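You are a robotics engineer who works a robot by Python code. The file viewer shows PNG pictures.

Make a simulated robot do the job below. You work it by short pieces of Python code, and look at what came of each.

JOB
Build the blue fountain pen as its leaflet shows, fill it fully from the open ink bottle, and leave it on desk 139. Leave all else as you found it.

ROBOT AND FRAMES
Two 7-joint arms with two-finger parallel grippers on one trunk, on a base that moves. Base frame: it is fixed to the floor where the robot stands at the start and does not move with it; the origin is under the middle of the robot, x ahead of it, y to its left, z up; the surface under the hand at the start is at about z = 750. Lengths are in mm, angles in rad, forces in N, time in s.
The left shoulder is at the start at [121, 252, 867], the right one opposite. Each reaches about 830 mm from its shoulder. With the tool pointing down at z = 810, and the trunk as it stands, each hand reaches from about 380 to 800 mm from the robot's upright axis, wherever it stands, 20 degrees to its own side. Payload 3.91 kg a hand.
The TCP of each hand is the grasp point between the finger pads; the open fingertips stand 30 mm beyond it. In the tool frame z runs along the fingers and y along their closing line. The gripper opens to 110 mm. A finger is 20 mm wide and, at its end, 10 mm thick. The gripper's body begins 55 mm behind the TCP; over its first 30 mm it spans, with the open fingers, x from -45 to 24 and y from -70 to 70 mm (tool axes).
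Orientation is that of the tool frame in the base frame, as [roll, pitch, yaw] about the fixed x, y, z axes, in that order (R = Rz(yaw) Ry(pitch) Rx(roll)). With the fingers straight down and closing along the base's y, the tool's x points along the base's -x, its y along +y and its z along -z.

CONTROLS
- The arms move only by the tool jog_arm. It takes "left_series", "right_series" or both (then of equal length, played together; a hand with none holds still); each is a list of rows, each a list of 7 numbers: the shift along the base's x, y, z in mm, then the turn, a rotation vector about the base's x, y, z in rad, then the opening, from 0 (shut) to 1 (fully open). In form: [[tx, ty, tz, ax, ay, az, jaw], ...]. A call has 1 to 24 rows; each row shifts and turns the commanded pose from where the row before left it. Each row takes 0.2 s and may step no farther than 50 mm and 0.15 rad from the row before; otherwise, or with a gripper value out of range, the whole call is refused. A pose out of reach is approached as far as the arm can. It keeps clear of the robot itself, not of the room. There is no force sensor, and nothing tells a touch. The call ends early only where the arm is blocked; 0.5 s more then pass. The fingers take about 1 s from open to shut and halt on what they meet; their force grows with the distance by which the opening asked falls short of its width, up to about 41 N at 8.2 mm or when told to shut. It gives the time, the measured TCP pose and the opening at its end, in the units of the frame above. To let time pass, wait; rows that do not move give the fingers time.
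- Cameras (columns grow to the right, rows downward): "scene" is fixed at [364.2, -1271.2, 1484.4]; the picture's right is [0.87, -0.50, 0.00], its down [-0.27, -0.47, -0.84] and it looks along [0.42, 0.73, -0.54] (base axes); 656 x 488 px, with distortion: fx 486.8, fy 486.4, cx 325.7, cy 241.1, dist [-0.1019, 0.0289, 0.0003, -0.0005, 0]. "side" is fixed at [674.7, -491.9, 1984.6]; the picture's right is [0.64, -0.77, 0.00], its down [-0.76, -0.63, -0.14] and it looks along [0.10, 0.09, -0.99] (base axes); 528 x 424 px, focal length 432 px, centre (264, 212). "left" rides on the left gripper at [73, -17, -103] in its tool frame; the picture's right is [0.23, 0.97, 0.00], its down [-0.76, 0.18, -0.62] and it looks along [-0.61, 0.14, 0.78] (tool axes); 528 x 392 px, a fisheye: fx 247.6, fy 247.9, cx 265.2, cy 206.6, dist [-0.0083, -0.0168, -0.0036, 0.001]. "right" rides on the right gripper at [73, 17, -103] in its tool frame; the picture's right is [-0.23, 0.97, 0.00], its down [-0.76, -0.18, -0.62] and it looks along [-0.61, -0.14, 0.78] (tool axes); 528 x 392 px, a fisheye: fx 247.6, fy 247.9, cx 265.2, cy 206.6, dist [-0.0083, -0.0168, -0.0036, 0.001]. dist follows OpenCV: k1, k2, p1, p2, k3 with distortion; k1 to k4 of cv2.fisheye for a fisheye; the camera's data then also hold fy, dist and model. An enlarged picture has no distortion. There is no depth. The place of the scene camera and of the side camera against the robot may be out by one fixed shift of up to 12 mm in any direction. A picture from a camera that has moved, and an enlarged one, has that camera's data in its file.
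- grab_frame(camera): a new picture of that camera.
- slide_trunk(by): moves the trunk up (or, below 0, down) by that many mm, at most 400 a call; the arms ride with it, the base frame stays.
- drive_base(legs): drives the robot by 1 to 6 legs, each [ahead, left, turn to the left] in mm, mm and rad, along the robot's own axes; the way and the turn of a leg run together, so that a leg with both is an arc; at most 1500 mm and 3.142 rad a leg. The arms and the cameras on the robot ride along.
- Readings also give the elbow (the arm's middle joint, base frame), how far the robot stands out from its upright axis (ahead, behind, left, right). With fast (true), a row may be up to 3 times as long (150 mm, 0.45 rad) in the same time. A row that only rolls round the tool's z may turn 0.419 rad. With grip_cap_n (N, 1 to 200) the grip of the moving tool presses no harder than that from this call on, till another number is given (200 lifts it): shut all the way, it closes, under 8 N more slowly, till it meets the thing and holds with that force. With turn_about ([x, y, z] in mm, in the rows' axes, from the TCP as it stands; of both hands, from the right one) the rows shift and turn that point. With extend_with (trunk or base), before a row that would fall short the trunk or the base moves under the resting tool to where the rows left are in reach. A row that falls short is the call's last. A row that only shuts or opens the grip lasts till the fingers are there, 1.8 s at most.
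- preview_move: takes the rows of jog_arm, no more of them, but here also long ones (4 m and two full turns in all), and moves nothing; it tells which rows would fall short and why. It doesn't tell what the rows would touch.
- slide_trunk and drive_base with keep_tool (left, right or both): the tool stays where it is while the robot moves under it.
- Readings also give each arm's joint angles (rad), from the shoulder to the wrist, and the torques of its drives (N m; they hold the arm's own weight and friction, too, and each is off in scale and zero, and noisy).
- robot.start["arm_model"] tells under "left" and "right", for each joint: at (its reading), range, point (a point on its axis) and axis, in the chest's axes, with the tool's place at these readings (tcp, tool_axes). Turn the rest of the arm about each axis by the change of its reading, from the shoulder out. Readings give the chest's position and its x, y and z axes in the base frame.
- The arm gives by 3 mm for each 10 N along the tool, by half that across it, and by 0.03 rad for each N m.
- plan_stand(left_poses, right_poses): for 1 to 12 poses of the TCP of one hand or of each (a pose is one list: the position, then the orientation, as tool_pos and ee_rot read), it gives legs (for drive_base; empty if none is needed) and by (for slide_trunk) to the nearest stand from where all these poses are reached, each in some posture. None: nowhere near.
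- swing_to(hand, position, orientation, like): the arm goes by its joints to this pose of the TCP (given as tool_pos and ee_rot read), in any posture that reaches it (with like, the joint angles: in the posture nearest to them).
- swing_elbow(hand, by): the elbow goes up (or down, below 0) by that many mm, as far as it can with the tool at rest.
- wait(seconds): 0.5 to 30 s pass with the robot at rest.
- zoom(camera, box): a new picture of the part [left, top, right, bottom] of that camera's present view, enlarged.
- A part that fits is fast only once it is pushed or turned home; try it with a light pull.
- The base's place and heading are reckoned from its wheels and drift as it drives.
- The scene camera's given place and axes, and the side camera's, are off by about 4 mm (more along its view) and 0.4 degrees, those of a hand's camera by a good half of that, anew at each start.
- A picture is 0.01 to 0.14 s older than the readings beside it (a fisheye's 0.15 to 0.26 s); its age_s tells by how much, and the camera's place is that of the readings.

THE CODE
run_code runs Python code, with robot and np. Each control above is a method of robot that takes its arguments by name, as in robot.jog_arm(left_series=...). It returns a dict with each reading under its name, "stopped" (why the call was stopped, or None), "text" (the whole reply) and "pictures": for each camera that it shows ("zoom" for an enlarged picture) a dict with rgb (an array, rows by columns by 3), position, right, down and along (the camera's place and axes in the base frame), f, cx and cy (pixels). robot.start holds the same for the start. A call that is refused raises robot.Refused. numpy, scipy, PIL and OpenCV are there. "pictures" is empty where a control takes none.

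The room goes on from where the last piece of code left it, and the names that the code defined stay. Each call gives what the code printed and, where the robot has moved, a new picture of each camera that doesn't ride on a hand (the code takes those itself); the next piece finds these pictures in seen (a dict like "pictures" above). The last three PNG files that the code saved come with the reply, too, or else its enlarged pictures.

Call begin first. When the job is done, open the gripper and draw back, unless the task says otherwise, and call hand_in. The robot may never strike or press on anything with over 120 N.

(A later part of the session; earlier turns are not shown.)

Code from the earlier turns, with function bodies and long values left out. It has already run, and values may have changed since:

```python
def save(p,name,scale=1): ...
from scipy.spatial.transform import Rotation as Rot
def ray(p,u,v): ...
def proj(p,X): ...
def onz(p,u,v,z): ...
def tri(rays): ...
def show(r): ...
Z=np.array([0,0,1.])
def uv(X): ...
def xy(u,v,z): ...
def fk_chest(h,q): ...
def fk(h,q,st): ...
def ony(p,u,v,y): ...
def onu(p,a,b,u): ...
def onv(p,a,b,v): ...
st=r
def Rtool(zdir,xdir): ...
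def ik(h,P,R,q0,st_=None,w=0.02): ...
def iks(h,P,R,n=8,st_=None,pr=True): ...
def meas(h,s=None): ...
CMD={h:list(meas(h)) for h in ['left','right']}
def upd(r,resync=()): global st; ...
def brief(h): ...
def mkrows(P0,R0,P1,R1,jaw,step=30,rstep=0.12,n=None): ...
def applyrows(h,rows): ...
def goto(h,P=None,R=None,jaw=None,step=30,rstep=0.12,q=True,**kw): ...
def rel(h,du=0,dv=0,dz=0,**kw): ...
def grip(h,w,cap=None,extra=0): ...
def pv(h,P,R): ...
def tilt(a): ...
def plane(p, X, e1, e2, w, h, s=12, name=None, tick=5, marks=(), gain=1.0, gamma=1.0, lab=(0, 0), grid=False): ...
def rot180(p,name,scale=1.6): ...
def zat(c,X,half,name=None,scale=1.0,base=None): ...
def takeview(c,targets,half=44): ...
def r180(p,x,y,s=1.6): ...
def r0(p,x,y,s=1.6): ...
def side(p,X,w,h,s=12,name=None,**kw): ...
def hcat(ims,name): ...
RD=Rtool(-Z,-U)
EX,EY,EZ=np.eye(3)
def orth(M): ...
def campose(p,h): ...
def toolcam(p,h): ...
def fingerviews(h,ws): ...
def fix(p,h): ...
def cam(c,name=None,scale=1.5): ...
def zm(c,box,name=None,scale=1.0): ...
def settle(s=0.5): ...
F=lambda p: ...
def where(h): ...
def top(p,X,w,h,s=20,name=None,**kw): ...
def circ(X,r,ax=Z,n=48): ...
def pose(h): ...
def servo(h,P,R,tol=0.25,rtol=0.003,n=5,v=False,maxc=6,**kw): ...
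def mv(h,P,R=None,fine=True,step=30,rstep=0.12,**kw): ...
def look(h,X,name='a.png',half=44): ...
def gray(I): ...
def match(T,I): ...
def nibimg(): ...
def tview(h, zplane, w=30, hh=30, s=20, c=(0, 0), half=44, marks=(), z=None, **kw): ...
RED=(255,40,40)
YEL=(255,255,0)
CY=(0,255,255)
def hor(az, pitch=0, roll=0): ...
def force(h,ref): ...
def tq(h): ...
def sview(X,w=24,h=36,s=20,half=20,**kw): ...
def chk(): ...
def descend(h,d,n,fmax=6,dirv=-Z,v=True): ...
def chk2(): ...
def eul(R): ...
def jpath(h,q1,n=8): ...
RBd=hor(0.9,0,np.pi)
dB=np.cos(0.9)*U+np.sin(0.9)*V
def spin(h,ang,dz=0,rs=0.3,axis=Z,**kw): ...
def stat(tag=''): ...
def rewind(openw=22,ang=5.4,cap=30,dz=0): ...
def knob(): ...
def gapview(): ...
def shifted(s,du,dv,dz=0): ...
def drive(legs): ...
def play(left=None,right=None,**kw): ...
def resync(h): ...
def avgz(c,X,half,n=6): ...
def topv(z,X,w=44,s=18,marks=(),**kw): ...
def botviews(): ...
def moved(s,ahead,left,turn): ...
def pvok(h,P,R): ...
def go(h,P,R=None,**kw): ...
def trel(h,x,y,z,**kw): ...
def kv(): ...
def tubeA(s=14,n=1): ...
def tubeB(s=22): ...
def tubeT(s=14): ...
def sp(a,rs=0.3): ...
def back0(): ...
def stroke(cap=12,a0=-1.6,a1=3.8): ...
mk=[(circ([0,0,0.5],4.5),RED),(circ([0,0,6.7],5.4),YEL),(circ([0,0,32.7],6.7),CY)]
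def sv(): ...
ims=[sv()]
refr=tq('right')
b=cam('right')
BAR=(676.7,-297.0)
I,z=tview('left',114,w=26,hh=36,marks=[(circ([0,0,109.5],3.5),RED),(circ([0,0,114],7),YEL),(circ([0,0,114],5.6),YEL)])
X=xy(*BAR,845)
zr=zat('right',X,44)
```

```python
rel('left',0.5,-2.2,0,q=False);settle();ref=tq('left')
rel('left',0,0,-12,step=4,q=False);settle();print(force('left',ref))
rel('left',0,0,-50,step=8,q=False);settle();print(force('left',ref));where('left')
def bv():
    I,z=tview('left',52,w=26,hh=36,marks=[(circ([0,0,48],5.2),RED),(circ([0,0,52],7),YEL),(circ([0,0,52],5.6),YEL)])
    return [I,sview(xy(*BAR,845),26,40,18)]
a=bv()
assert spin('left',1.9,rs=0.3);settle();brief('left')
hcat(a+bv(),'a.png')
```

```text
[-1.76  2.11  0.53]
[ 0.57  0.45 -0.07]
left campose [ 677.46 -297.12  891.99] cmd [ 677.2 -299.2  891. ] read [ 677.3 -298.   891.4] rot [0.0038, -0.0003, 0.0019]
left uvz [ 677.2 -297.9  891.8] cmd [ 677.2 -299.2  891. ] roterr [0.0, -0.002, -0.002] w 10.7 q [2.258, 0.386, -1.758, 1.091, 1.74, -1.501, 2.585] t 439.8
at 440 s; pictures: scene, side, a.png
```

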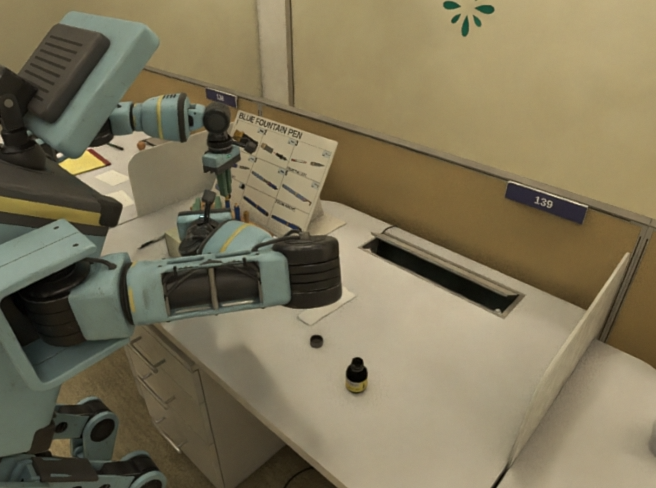

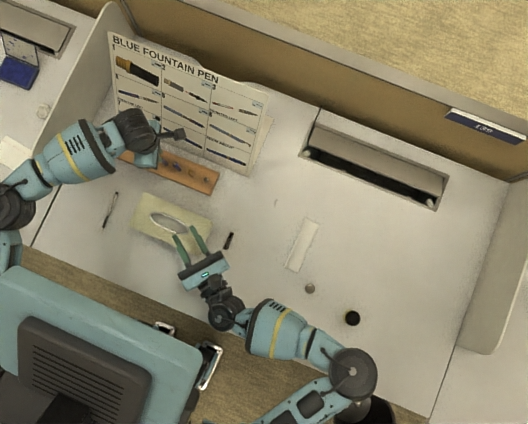

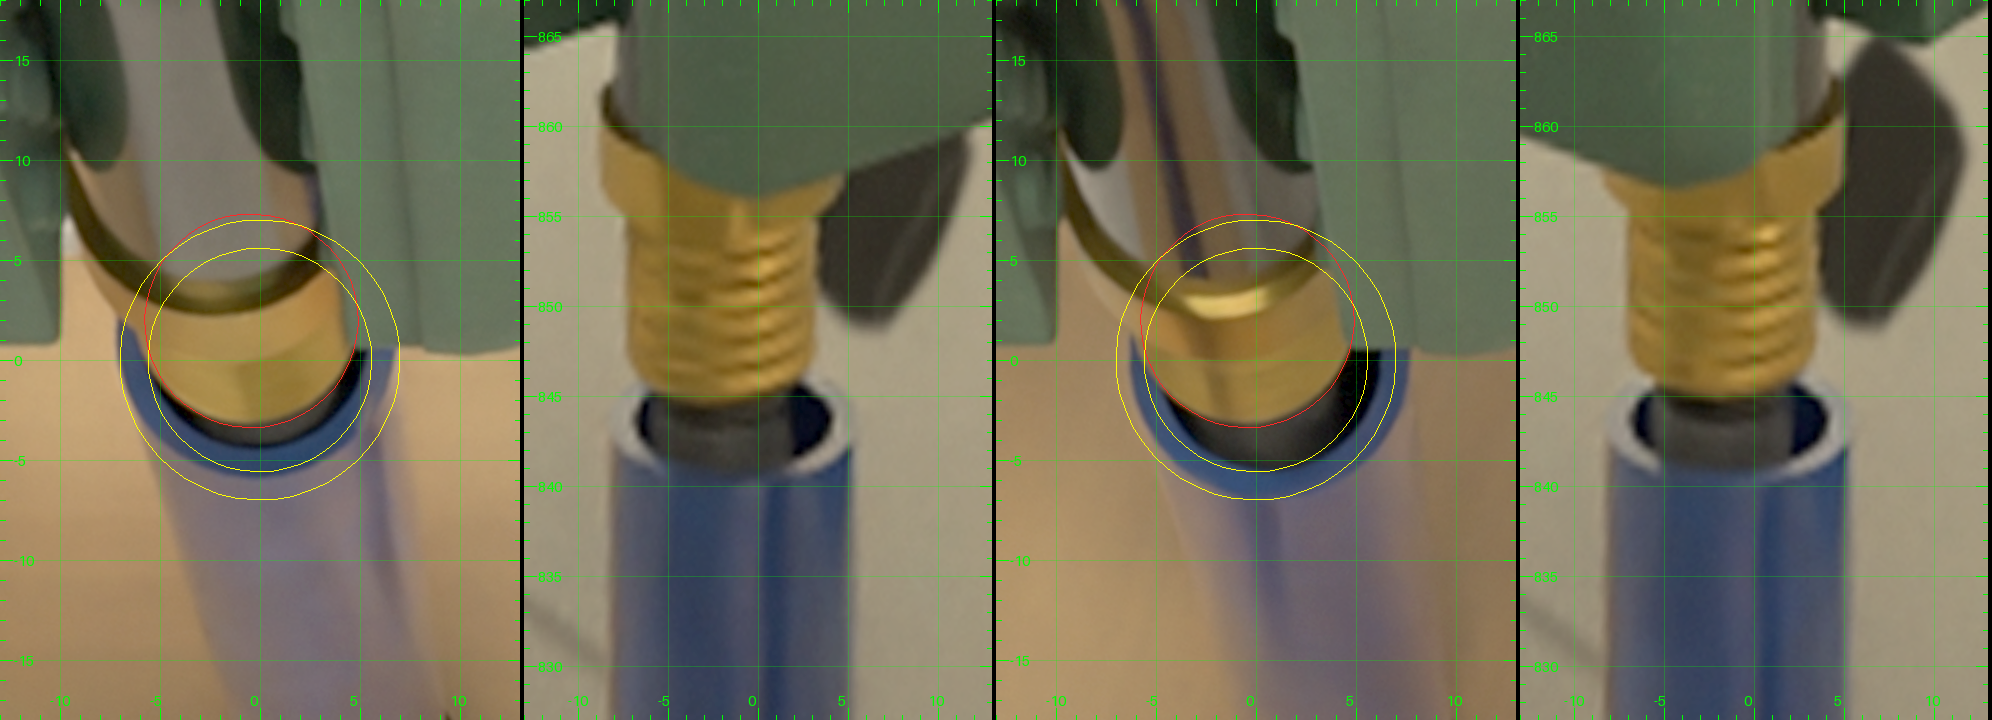

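```python
rel('left',0.7,0.1,-1.5,q=False);settle();ref=tq('left')
descend('left',1.5,9,3.5)
hcat(bv(),'a.png')
```

```text
cmd [ 677.9 -299.1  888. ] cam [ 677.  -299.1  888.3] read [ 679.3 -298.9  888.9] F [-0.5  0.5  0.6] w 10.7
cmd [ 677.9 -299.1  886.5] cam [ 677.6 -297.5  886.7] read [ 678.4 -298.8  886. ] F [-1.1  0.3  0.8] w 10.7
cmd [ 677.9 -299.1  885. ] cam [ 677.6 -298.9  886.1] read [ 678.9 -298.5  885.7] F [-0.6  0.7  1.3] w 10.7
cmd [ 677.9 -299.1  883.5] cam [ 678.2 -298.1  884.2] read [ 678.  -299.3  884.9] F [-1.4  0.8  1.1] w 10.7
cmd [ 677.9 -299.1  882. ] cam [ 678.5 -297.4  883. ] read [ 677.6 -298.6  882.4] F [-1.2  1.6  1. ] w 10.7
cmd [ 677.9 -299.1  880.5] cam [ 678.  -298.4  882.7] read [ 678.  -298.1  882.3] F [0.5 0.2 3. ] w 10.7
cmd [ 677.9 -299.1  879. ] cam [ 677.9 -298.5  882.6] read [ 677.8 -298.2  882.2] F [0.9 0.5 5.1] w 10.7
at 448 s; pictures: scene, side, a.png
```

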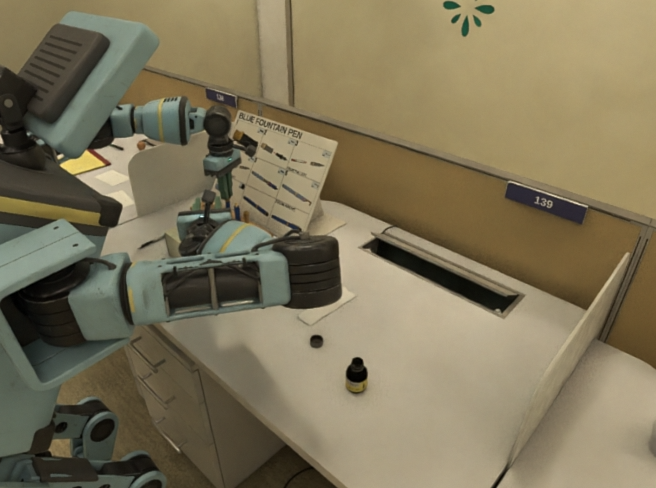

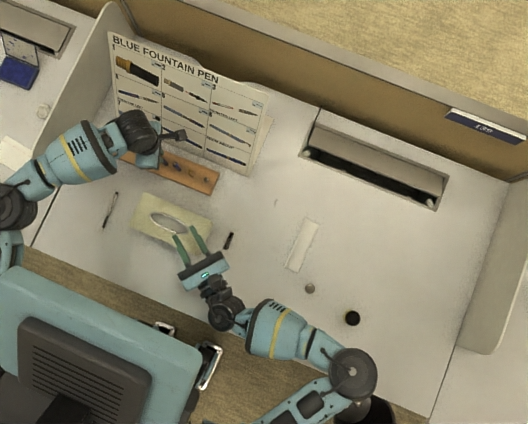

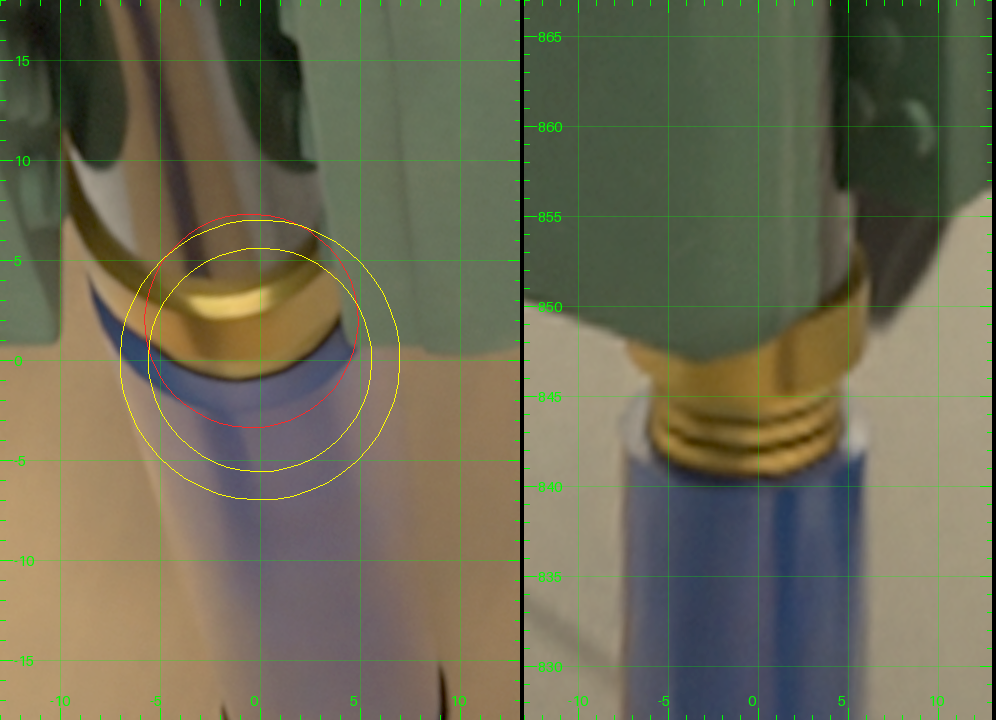

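```python
def bs(): return sview(xy(*BAR,842),20,24,24,half=14)
ims=[bs()]
for k in range(3):
    ok=spin('left',-1.75,dz=-0.4);settle();print(st['left_joint angles'][6],st['left_joint torques'][6],meas('left')[0][2],pose('left')[0][2].round(1),force('left',ref))
    ims.append(bs())
    if not ok: break
hcat(ims,'a.png')
```

```text
0.841 0.03 881.8 881.5 [0.41 1.49 6.3 ]
-0.913 0.04 880.9 881.2 [2.72 0.96 3.52]
-2.658 0.03 880.4 881.9 [2.03 0.77 3.83]
at 458 s; pictures: scene, side, a.png
```

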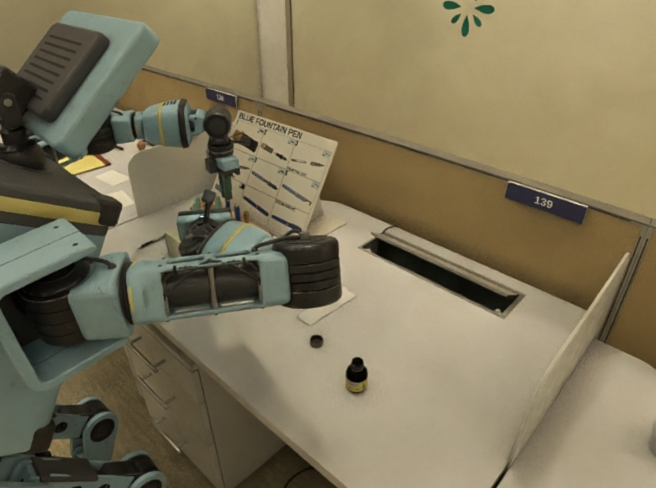

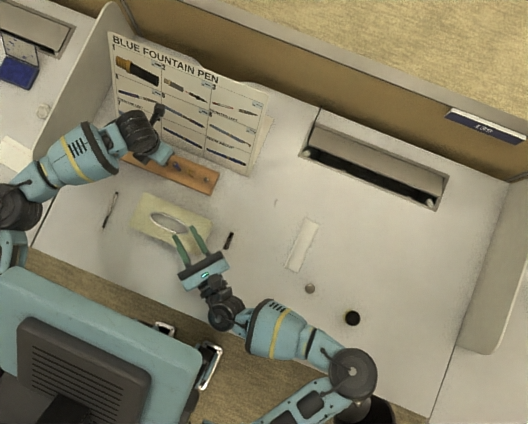

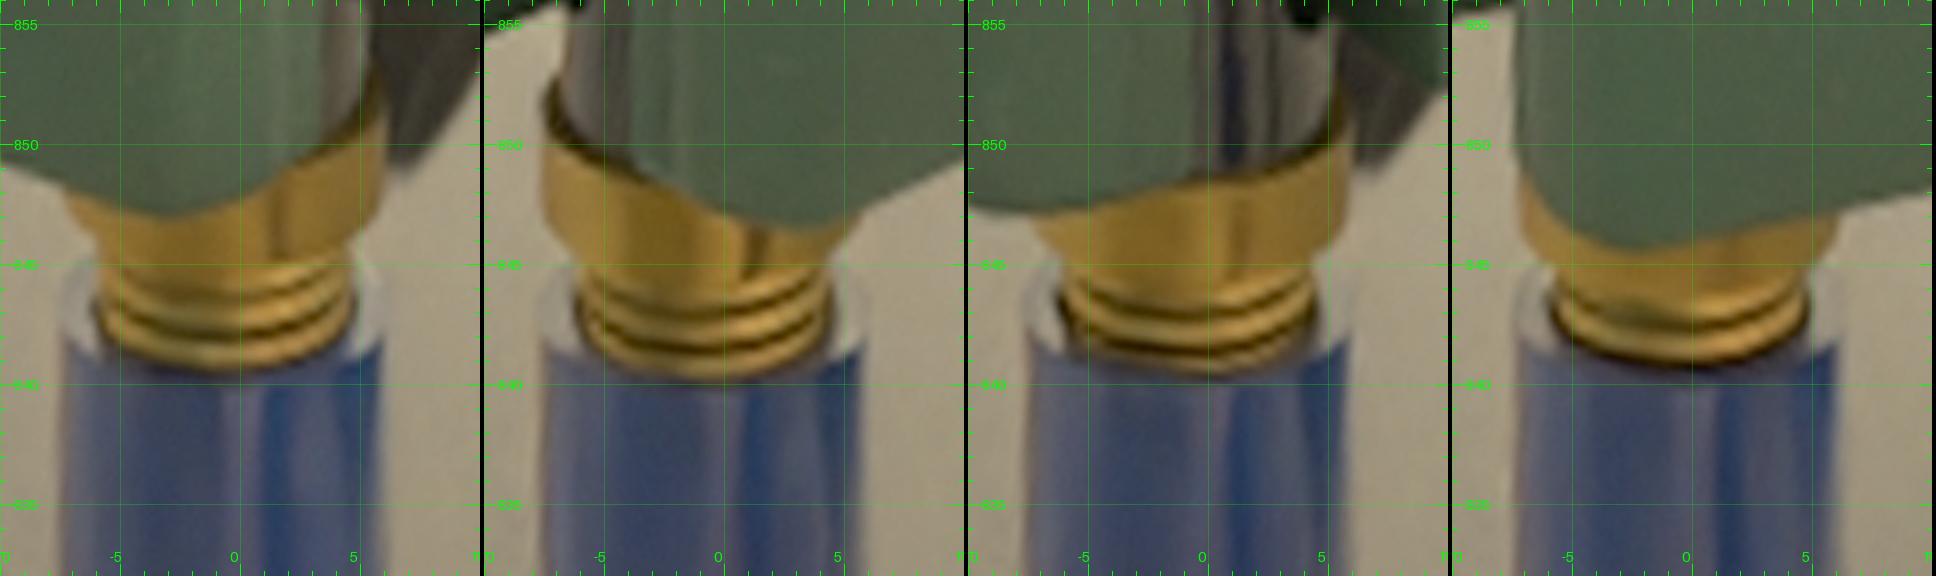

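```python
ims=[]
for s_ in range(3):
    rel('left',0,0,2.8,q=False);rewind(openw=24,ang=5.25);rel('left',0,0,-2.8,q=False)
    ok=spin('left',-5.25,dz=-1.15);settle();print(st['left_joint angles'][6],st['left_joint torques'][6],meas('left')[0][2],pose('left')[0][2].round(1),CMD['left'][0][2],force('left',ref))
    ims.append(bs())
    if not ok: break
hcat(ims,'a.png')
```

```text
left width 23.8
left width 10.5
-2.655 -0.05 881.7 882.3 876.6499999999995 [3.17 0.45 4.57]
left width 24.6
left width 10.7
-2.66 -0.02 880.6 881.4 875.499999999999 [3.06 1.   2.9 ]
left width 24.5
left width 10.6
-2.662 -0.02 880.7 881.3 874.3499999999984 [2.7  0.79 3.55]
at 506 s; pictures: scene, side, a.png
```

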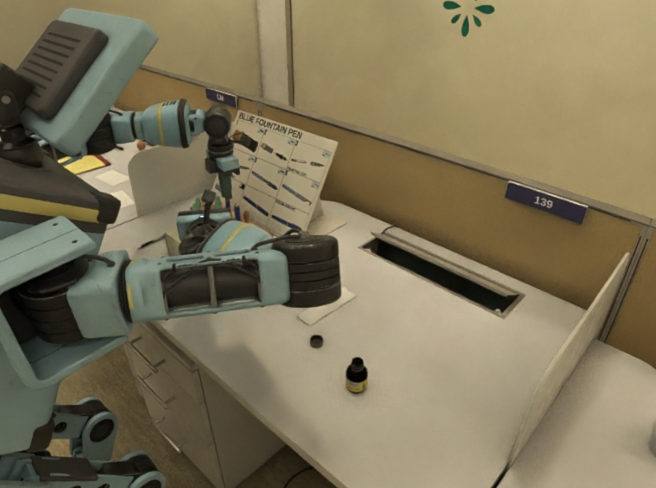

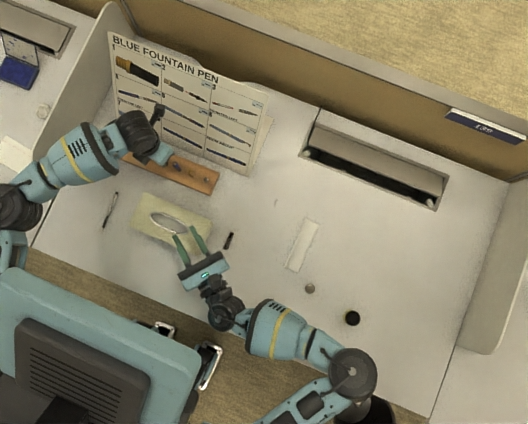

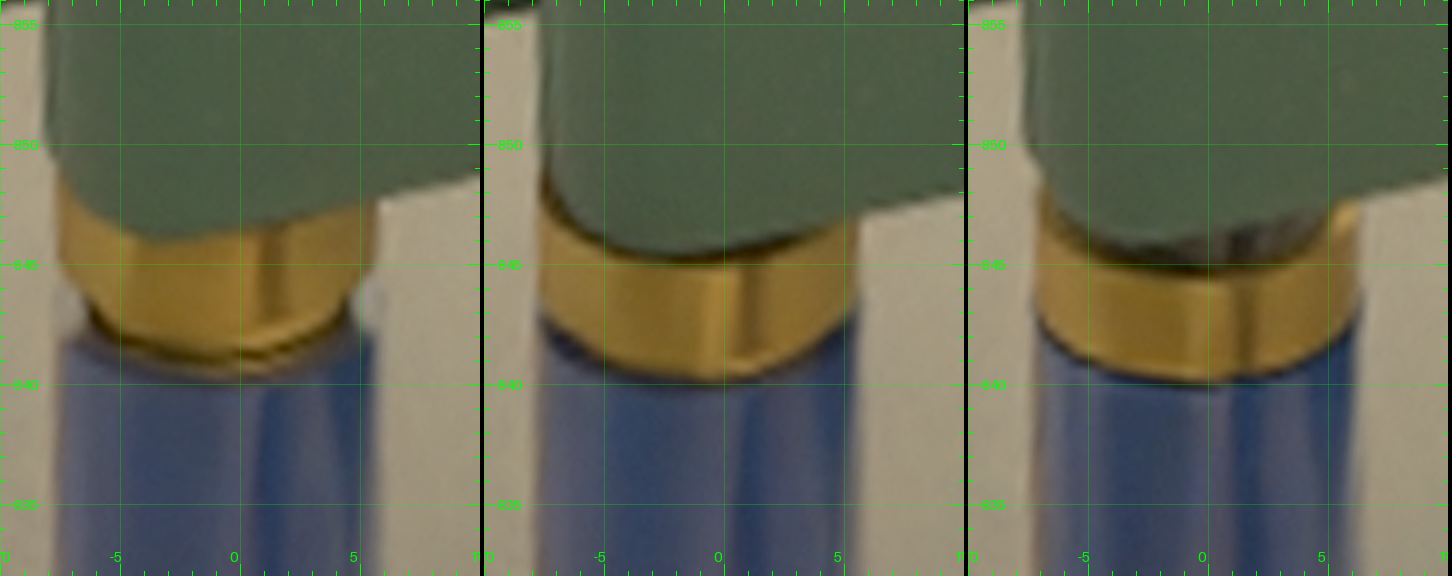

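```python
rel('left',0,0,2.8,q=False);grip('left',24);settle();where('left')
assert spin('left',3.35,rs=0.4);resync('left');CMD['left'][1]=orth(CMD['left'][1]);print(Rot.from_matrix(CMD['left'][1]@RD.T).as_rotvec())
goto('left',CMD['left'][0]-2*Z,RD);settle();where('left')
mk=[(circ([0,0,0.5],4.5),RED),(circ([0,0,6.7],5.4),YEL),(circ([0,0,32.7],6.7),CY)]
i0=sv();grip('left',0,cap=30);settle();ref=tq('left');CBAR=CMD['left'][0].copy()
rel('left',0,0,6,step=3,q=False);settle();print(force('left',ref))
rel('left',0,0,125,step=15);settle()
P=pose('left')[0]
hcat([i0,sview(P-Z*85,30,110,7,half=40)],'a.png')
```

```text
left width 23.7
left campose [ 677.84 -298.52  881.35] cmd [ 677.9  -299.1   877.15] read [ 678.4 -299.1  882.1] rot [0.0005, -0.0034, -0.001]
[-0.   -0.01 -0.  ]
left uvz [ 677.6 -298.2  880.2] cmd [ 678.3 -298.5  880.3] roterr [0.002, 0.004, -0.001] w 23.7 q [2.18, 0.386, -1.642, 1.08, 1.634, -1.548, 0.691] t 512.0
left campose [ 678.13 -297.55  880.34] cmd [ 678.3  -298.54  880.27] read [ 677.4 -298.5  880.2] rot [0.0044, 0.0047, -0.0001]
left width 10.6
[-0.77  0.05 -0.27]
left uvz [ 677.1 -298.8 1010.2] cmd [ 678.3 -298.5 1011.3] roterr [0.003, 0.004, -0.004] w 10.7 q [2.342, 0.333, -1.567, 0.963, 1.696, -1.756, 0.639] t 517.6
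at 518 s; pictures: scene, side, a.png
```

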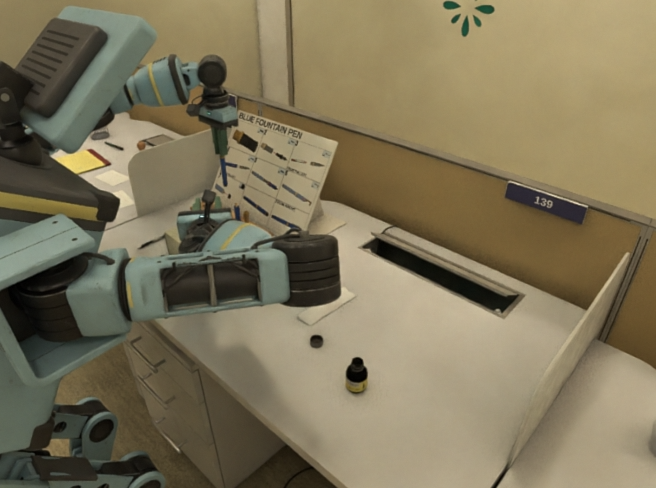

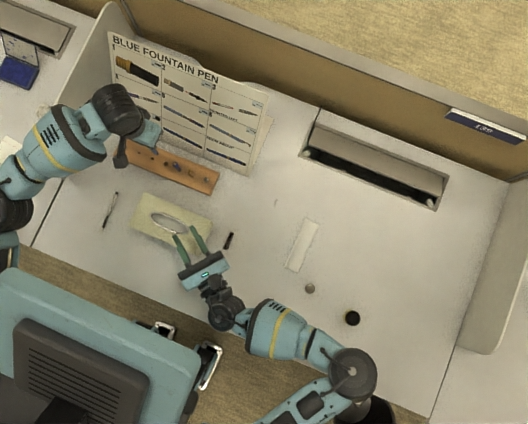

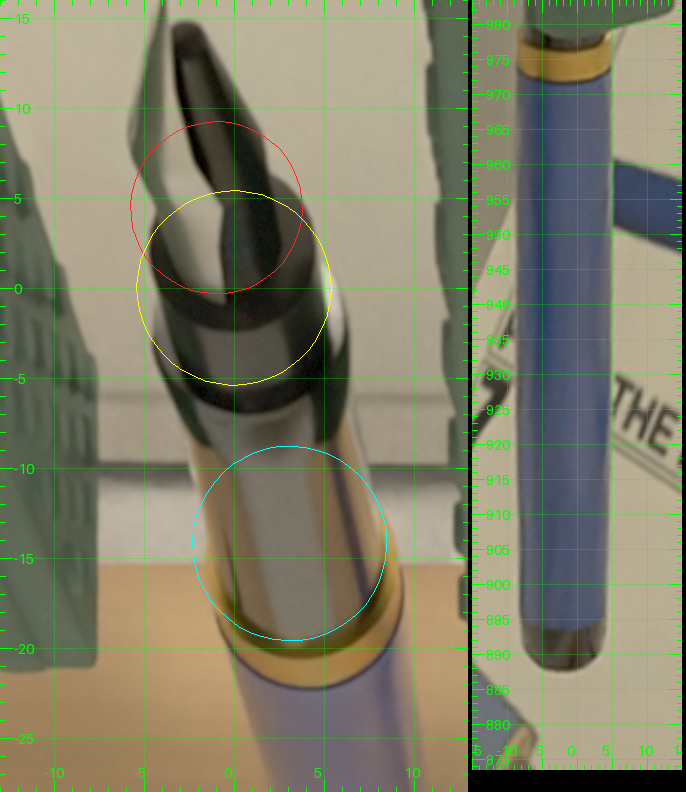

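```python
RBU=hor(0.9);PH3=xy(530,-390,950)
go('right',PH3-80*dB,RBU,step=15)
go('left',xy(530,-390,1006),RD,step=15);settle();where('left')
go('right',PH3-21*dB,RBU,step=10);settle();where('right');print(uv(st['right_elbow']))
def bview(zc=20.5,w=40,hh=70,s=12,c=20,half=60,**kw):
    h='right';X=np.array([c,0,zc],float);t=toolcam(cam(h),h);u,v=proj(t,X)[0]
    v=np.clip(v,half,392-half);z=zm(h,[u-half,v-half,u+half,v+half]);kw.setdefault('gamma',.7)
    return plane(toolcam(z,h),X,EY,EX,w,hh,s,lab=(0,c),grid=True,**kw)
hcat([bview(),top(zat('left',PH3,44),PH3+10*Z,56,56,15,grid=True,gamma=.6)],'a.png')
```

```text
right uvz [ 479.2 -451.6  951. ] cmd [ 480.3 -452.7  950. ] roterr [-0.0, -0.003, -0.003] w 33.6 q [2.101, 0.59, -2.007, 2.314, -0.576, -0.922, -1.176] t 519.0
left uvz [ 529.2 -390.  1005.9] cmd [ 530. -390. 1006.] roterr [-0.002, 0.004, -0.002] w 10.6 q [2.382, 0.433, -1.524, 1.662, 1.822, -1.703, 1.248] t 521.8
left campose [ 530.26 -389.35 1007.96] cmd [ 530. -390. 1006.] read [ 529.7 -389.6 1005.8] rot [-0.0007, 0.006, -0.0022]
right uvz [ 515.9 -406.2  949.6] cmd [ 516.9 -406.4  950. ] roterr [0.0, -0.003, -0.003] w 33.6 q [2.11, 0.44, -1.958, 2.131, -0.511, -0.88, -1.147] t 523.9
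right campose [ 517.58 -404.74  949.33] cmd [ 516.95 -406.45  950.  ] read [ 515.8 -406.   949.7] rot [0.0005, -0.0018, -0.001]
[ 416.92 -843.49 1054.5 ]
at 524 s; pictures: scene, side, a.png
```

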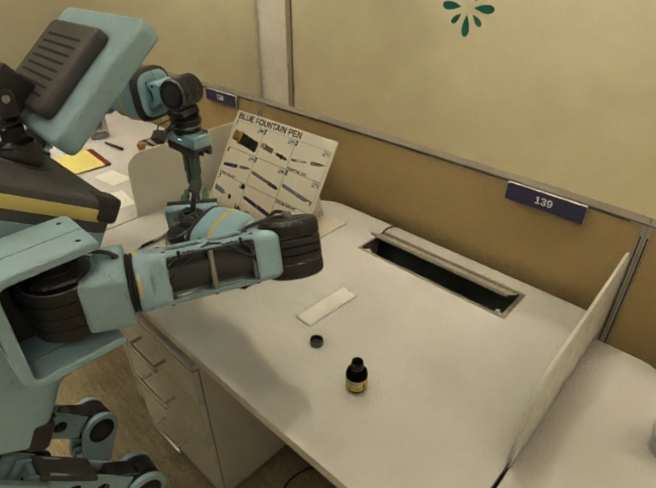

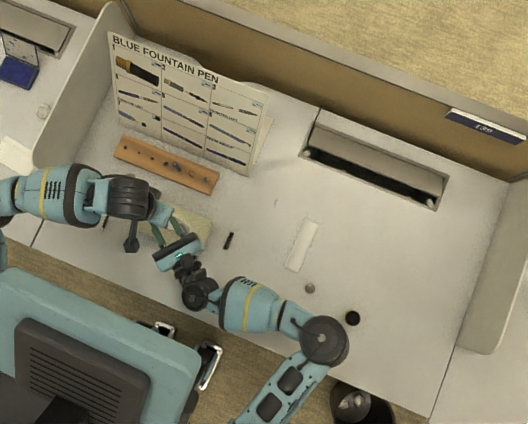

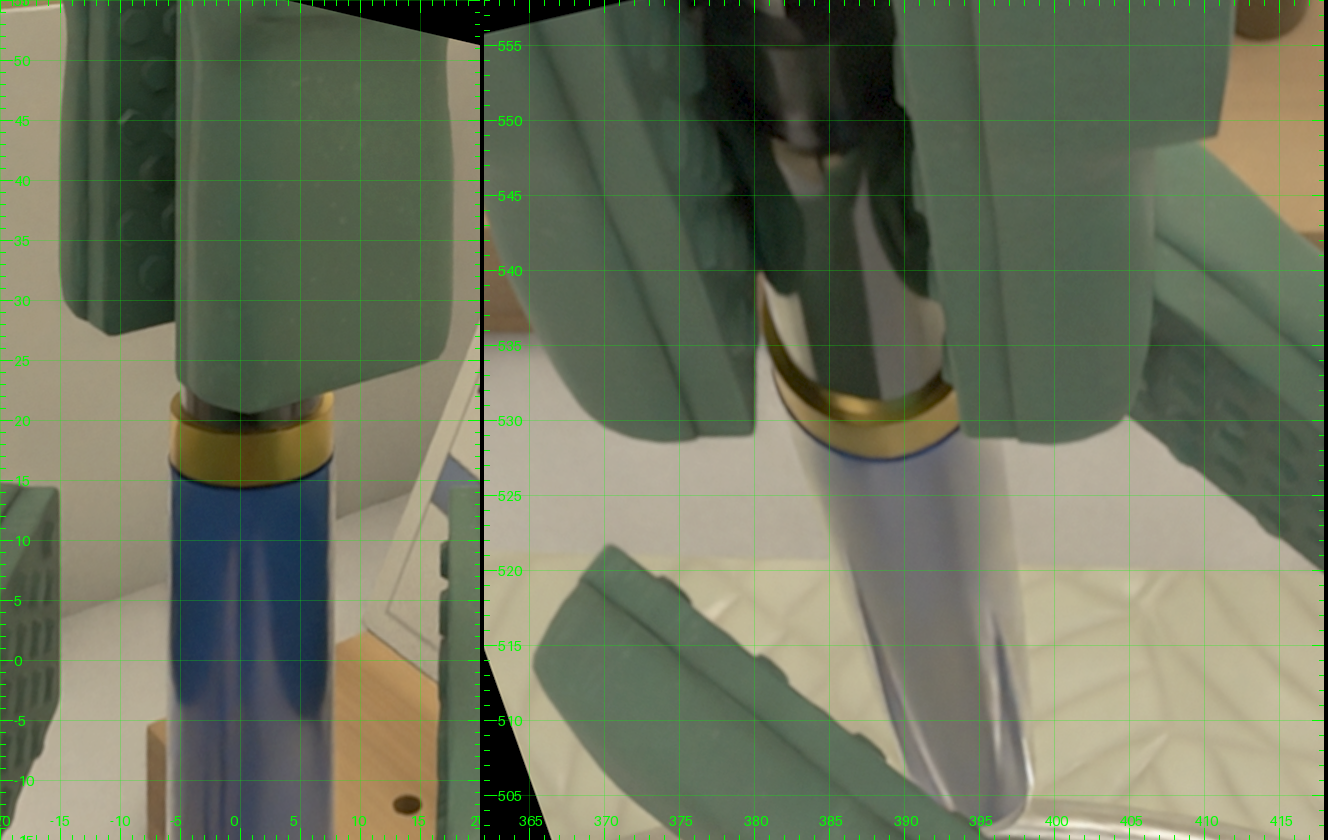

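```python
trel('right',0,0.9,0);settle();ref=tq('left');refr=tq('right')
grip('right',0,cap=35);settle();print(force('left',ref),force('right',refr))
grip('left',24);grip('left',0,cap=22);settle()
def nv(): return tview('left',0,w=18,hh=30,s=20,c=(-3,0),half=44)[0]
ims=[nv()]
for k in range(4):
    spin('left',-0.4,rs=0.1);settle();print(st['left_joint angles'][6],st['left_joint torques'][6]);ims.append(nv())
hcat(ims,'a.png');bview(w=24,hh=30,s=24,half=44).save('b.png')
```

```text
right width 12.3
[ 0.58 -1.24 -1.45] [-0.54 -1.12  0.15]
left width 24.5
left width 10.9
0.853 -0.1
0.454 -0.13
0.066 -0.12
-0.326 0.0
at 536 s; pictures: scene, side, a.png, b.png
```

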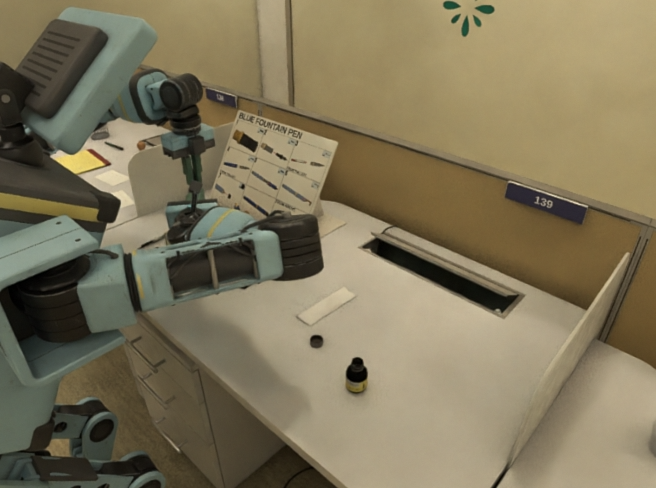

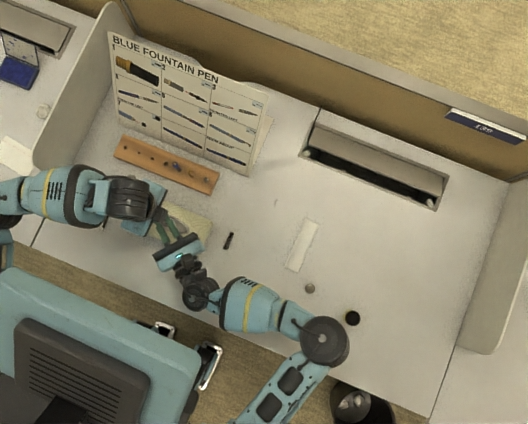

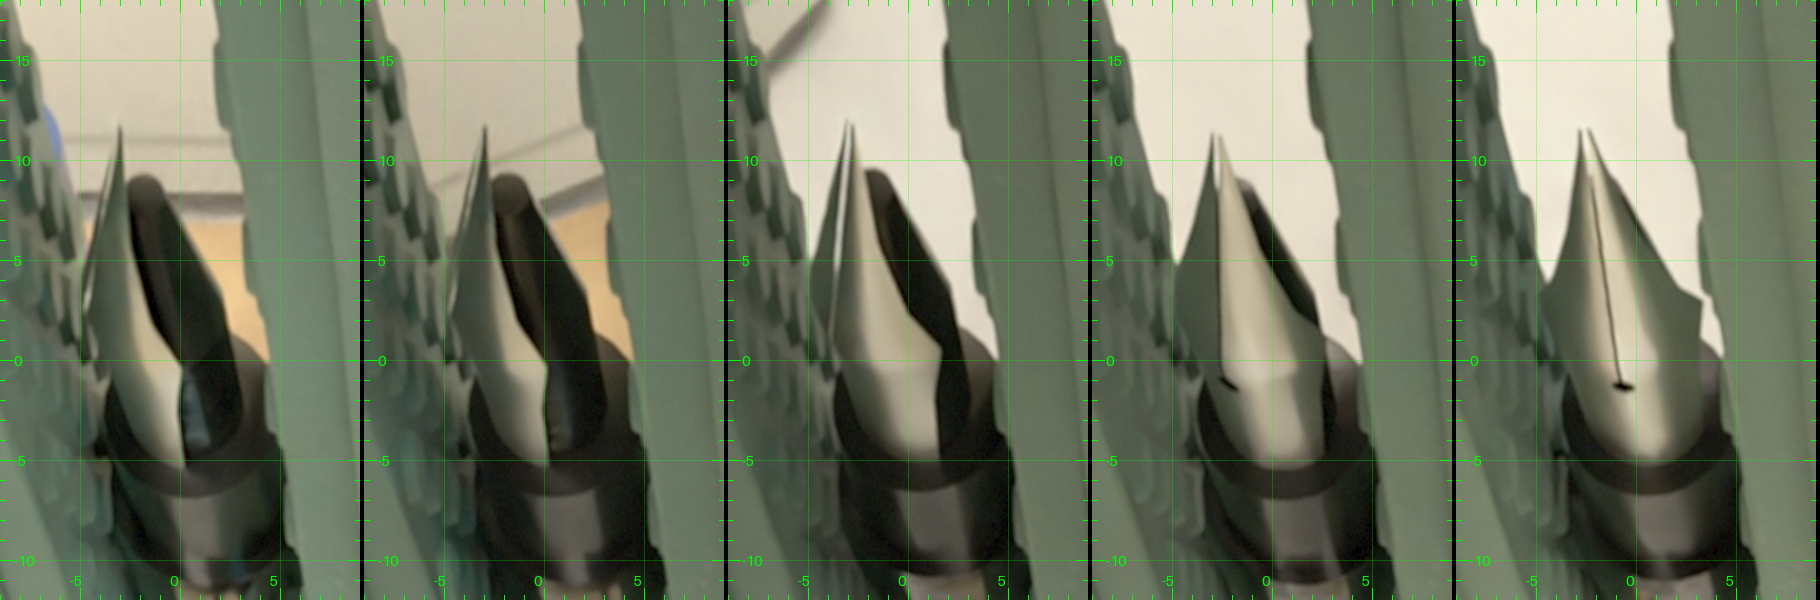

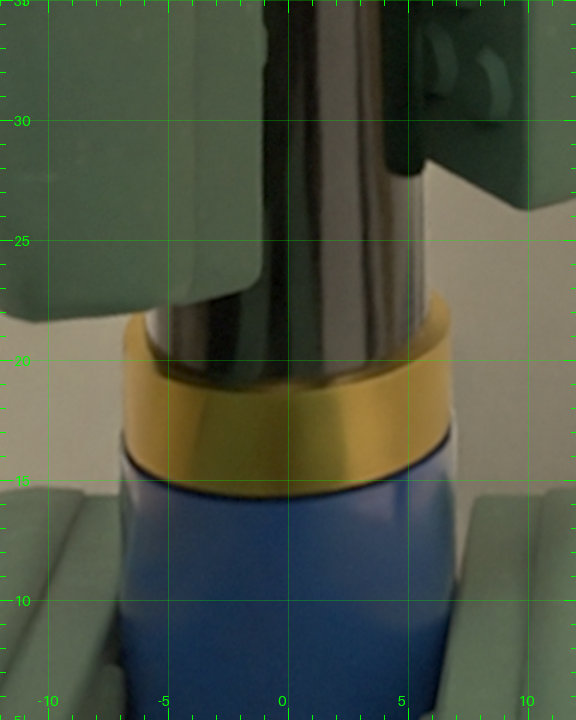

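```python
grip('left',0,cap=34);settle()
ims=[nv()]
for k in range(2):
    spin('left',-0.3,rs=0.1);settle();print(st['left_joint angles'][6],st['left_joint torques'][6]);ims.append(nv())
grip('left',26);assert spin('left',0.6,rs=0.3);settle();ims.append(nv())
hcat(ims,'a.png')
```

```text
left width 10.6
-0.628 -0.17
-0.932 -0.13
left width 26.5
at 541 s; pictures: scene, side, a.png
```

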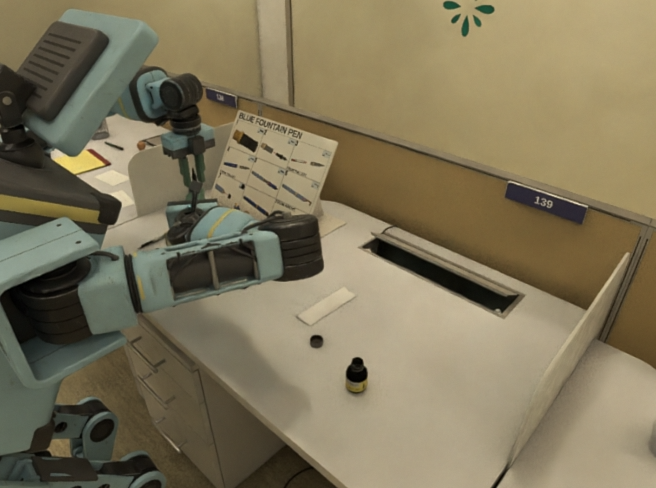

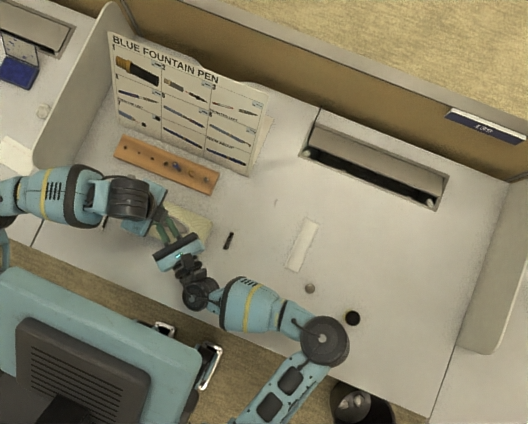

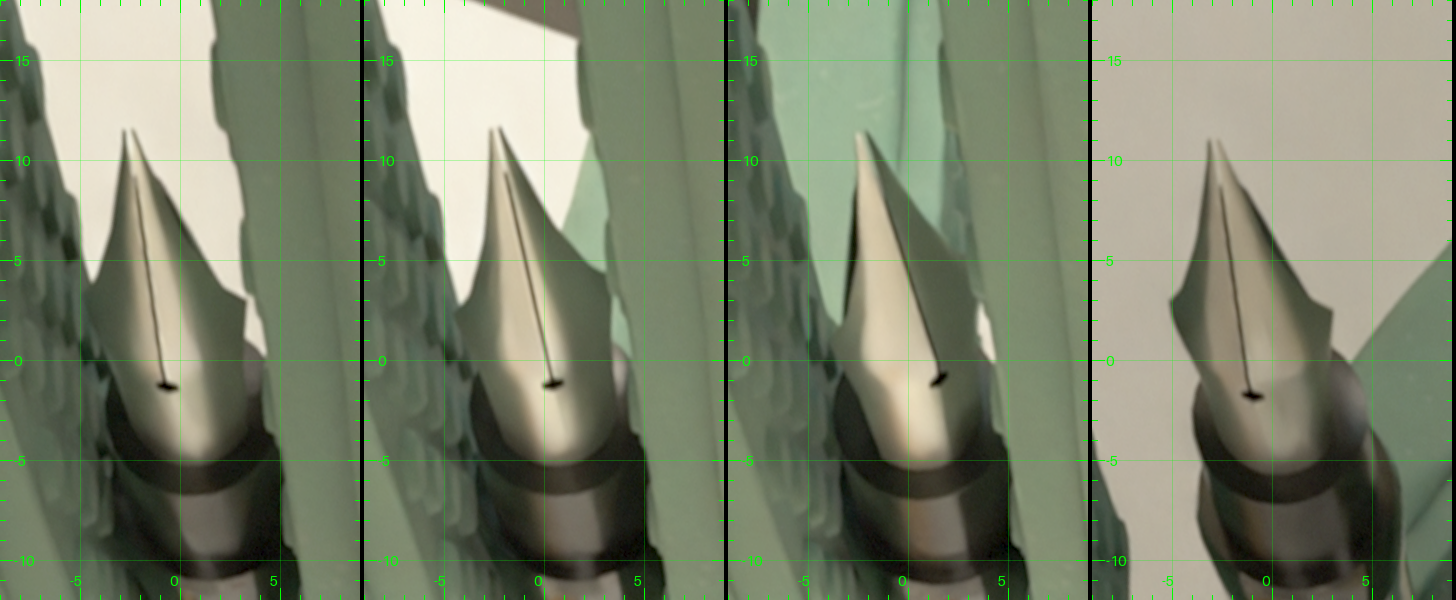

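```python
assert spin('left',1.6,rs=0.4);settle();brief('left');where('left');print(Rot.from_matrix(CMD['left'][1]@RD.T).as_rotvec())
mk=[(circ([0,0,3.5],4.5),RED),(circ([0,0,9.7],5.4),YEL),(circ([0,0,35.7],6.7),CY)]
i0=sv();CPEN=CMD['left'][0].copy()
rel('left',0,0,65,step=15,q=False)
CAP=(678,-340.5)
go('left',xy(660,-345,1040),RD,step=25,q=False)
go('left',xy(*CAP,890),RD,step=25);settle();where('left')
I,z=tview('left',52,w=26,hh=44,s=18,marks=[(circ([0,0,52],7.5),YEL),(circ([0,0,42],2.4),RED)])
hcat([i0,I],'a.png')
```

```text
left uvz [ 529.9 -390.9 1006.3] cmd [ 530. -390. 1006.] roterr [0.002, 0.005, -0.003] w 26.5 q [2.431, 0.433, -1.595, 1.662, 1.861, -1.653, 1.232] t 543.3
left campose [ 529.9  -389.4  1008.23] cmd [ 530. -390. 1006.] read [ 529.9 -390.9 1006.3] rot [0.0055, 0.005, -0.0036]
[-0.  0. -0.]
left uvz [ 679.1 -340.2  889.3] cmd [ 678.  -340.5  890. ] roterr [0.0, 0.008, -0.005] w 26.5 q [2.258, 0.284, -1.73, 1.028, 1.735, -1.529, 0.726] t 548.3
left campose [ 678.19 -340.65  890.4 ] cmd [ 678.  -340.5  890. ] read [ 678.9 -340.4  889.8] rot [0.0042, 0.0051, -0.004]
at 549 s; pictures: scene, side, a.png
```

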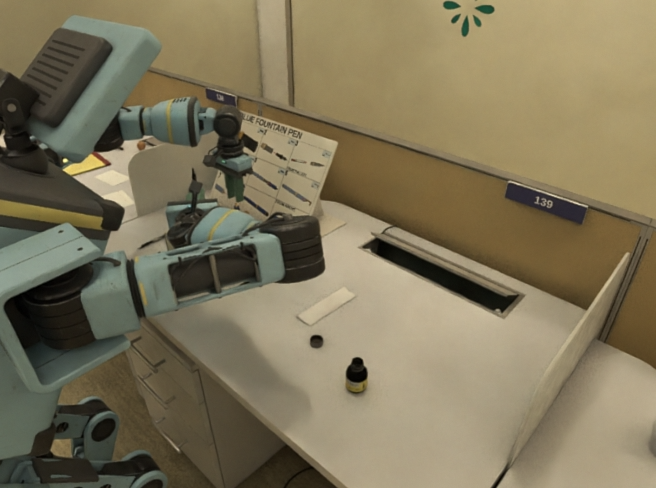

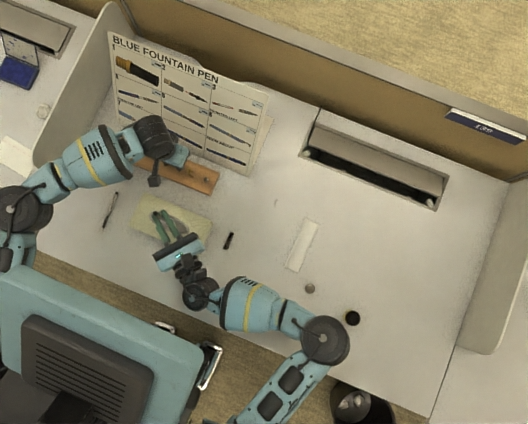

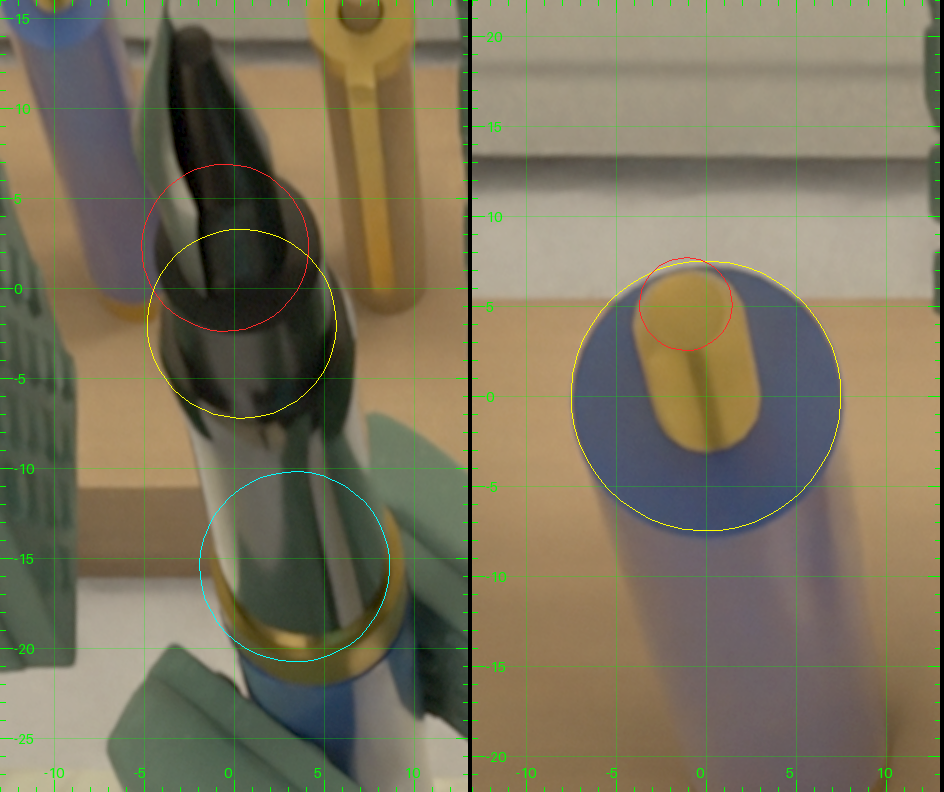

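```python
goto('left',None,Rot.from_rotvec(xy(-0.003,-0.005,0.004)).as_matrix()@CMD['left'][1],q=False);CMD['left'][1]=RD.copy()
rel('left',-0.5,0,-52,step=10,q=False);settle();where('left')
I,z=tview('left',0.5,w=26,hh=44,s=18,c=(5,0),half=50,marks=[(circ([0,0,0.5],7.5),YEL),(circ([0,0,-9.5],2.4),RED),(circ([0,0,58],7.5),CY)])
grip('left',0,cap=38);settle();ref=tq('left');CCAP=CMD['left'][0].copy()
rel('left',0,0,5,step=2.5,q=False);settle();print(force('left',ref))
rel('left',0,0,60,step=8,q=False);settle();print(force('left',ref))
I2,z=tview('left',58,w=30,hh=56,s=14,c=(5,0),half=50,marks=[(circ([0,0,58],7.5),CY)])
hcat([I,I2],'a.png')
```

```text
left campose [ 676.24 -340.63  839.46] cmd [ 677.5 -340.5  838. ] read [ 677.4 -339.   838.4] rot [-0.0027, -0.0014, -0.0035]
left width 14.8
[ 0.06 -0.09  0.09]
[-0.67 -0.61 -0.47]
at 556 s; pictures: scene, side, a.png
```

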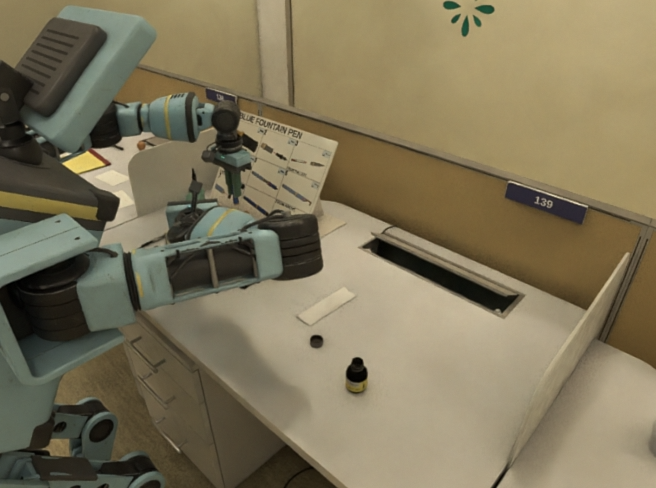

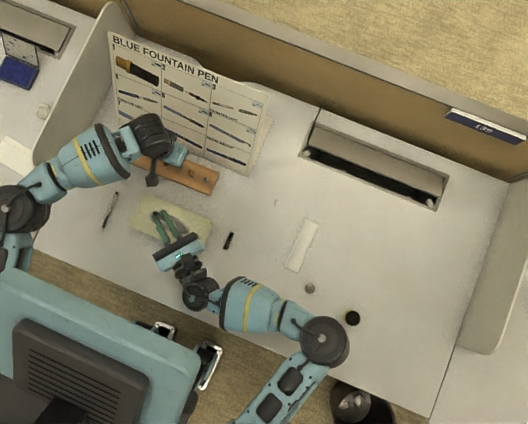

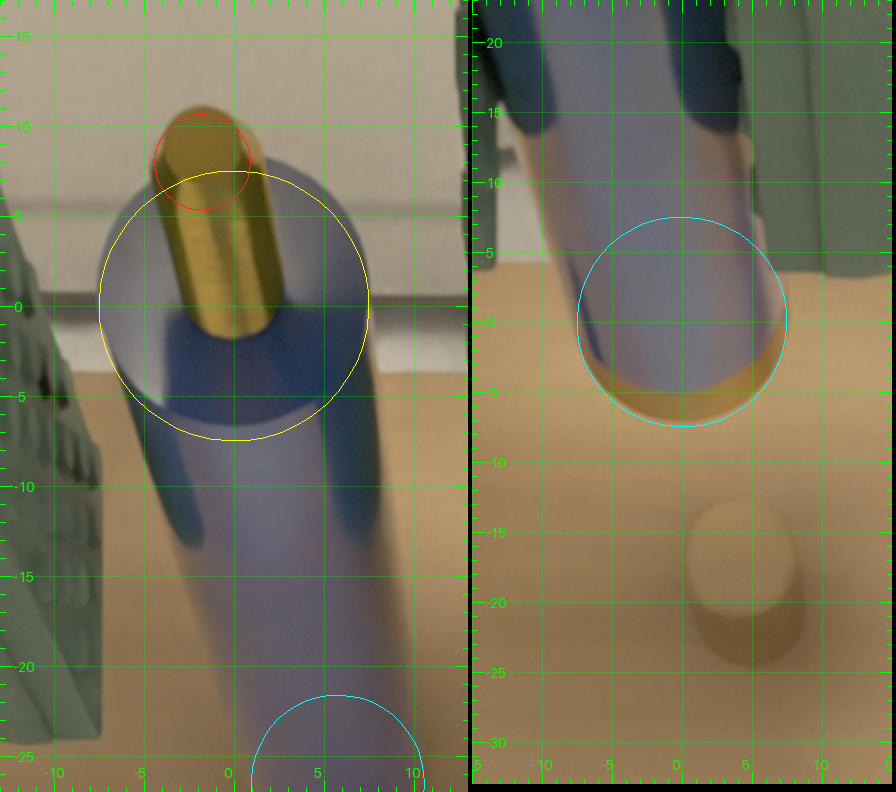

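```python
go('left',xy(665,-345,1060),RD,step=25,q=False)
go('left',xy(600,-365,1100),RD,step=25,q=False)
go('left',CPEN+xy(-0.3,-0.8,92),RD,step=15,q=False)
go('left',CPEN+xy(-0.3,-0.8,78),RD,step=6);settle();where('left');where('right')
I,z=tview('left',58,w=26,hh=46,s=18,c=(8,0),half=50,marks=[(circ([0,0,58],7.5),CY),(circ([0,0,80.5],4.5),RED),(circ([0,0,86.7],5.4),YEL),(circ([0,0,112.7],6.7),YEL)])
hcat([I,bview(w=26,hh=80,s=11,c=50,half=75)],'a.png')
```

```text
left uvz [ 529.1 -389.5 1083.9] cmd [ 529.7 -390.8 1084. ] roterr [-0.002, -0.002, 0.001] w 14.8 q [2.559, 0.396, -1.548, 1.539, 1.97, -1.765, 1.187] t 561.7
left campose [ 530.16 -390.2  1085.93] cmd [ 529.7 -390.8 1084. ] read [ 529.1 -389.6 1084.2] rot [-0.0021, -0.0009, 0.0023]
right campose [ 518.18 -404.91  949.56] cmd [ 517.65 -407.01  950.  ] read [ 517.1 -406.6  949.4] rot [0.0006, -0.002, -0.0011]
at 562 s; pictures: scene, side, a.png
```

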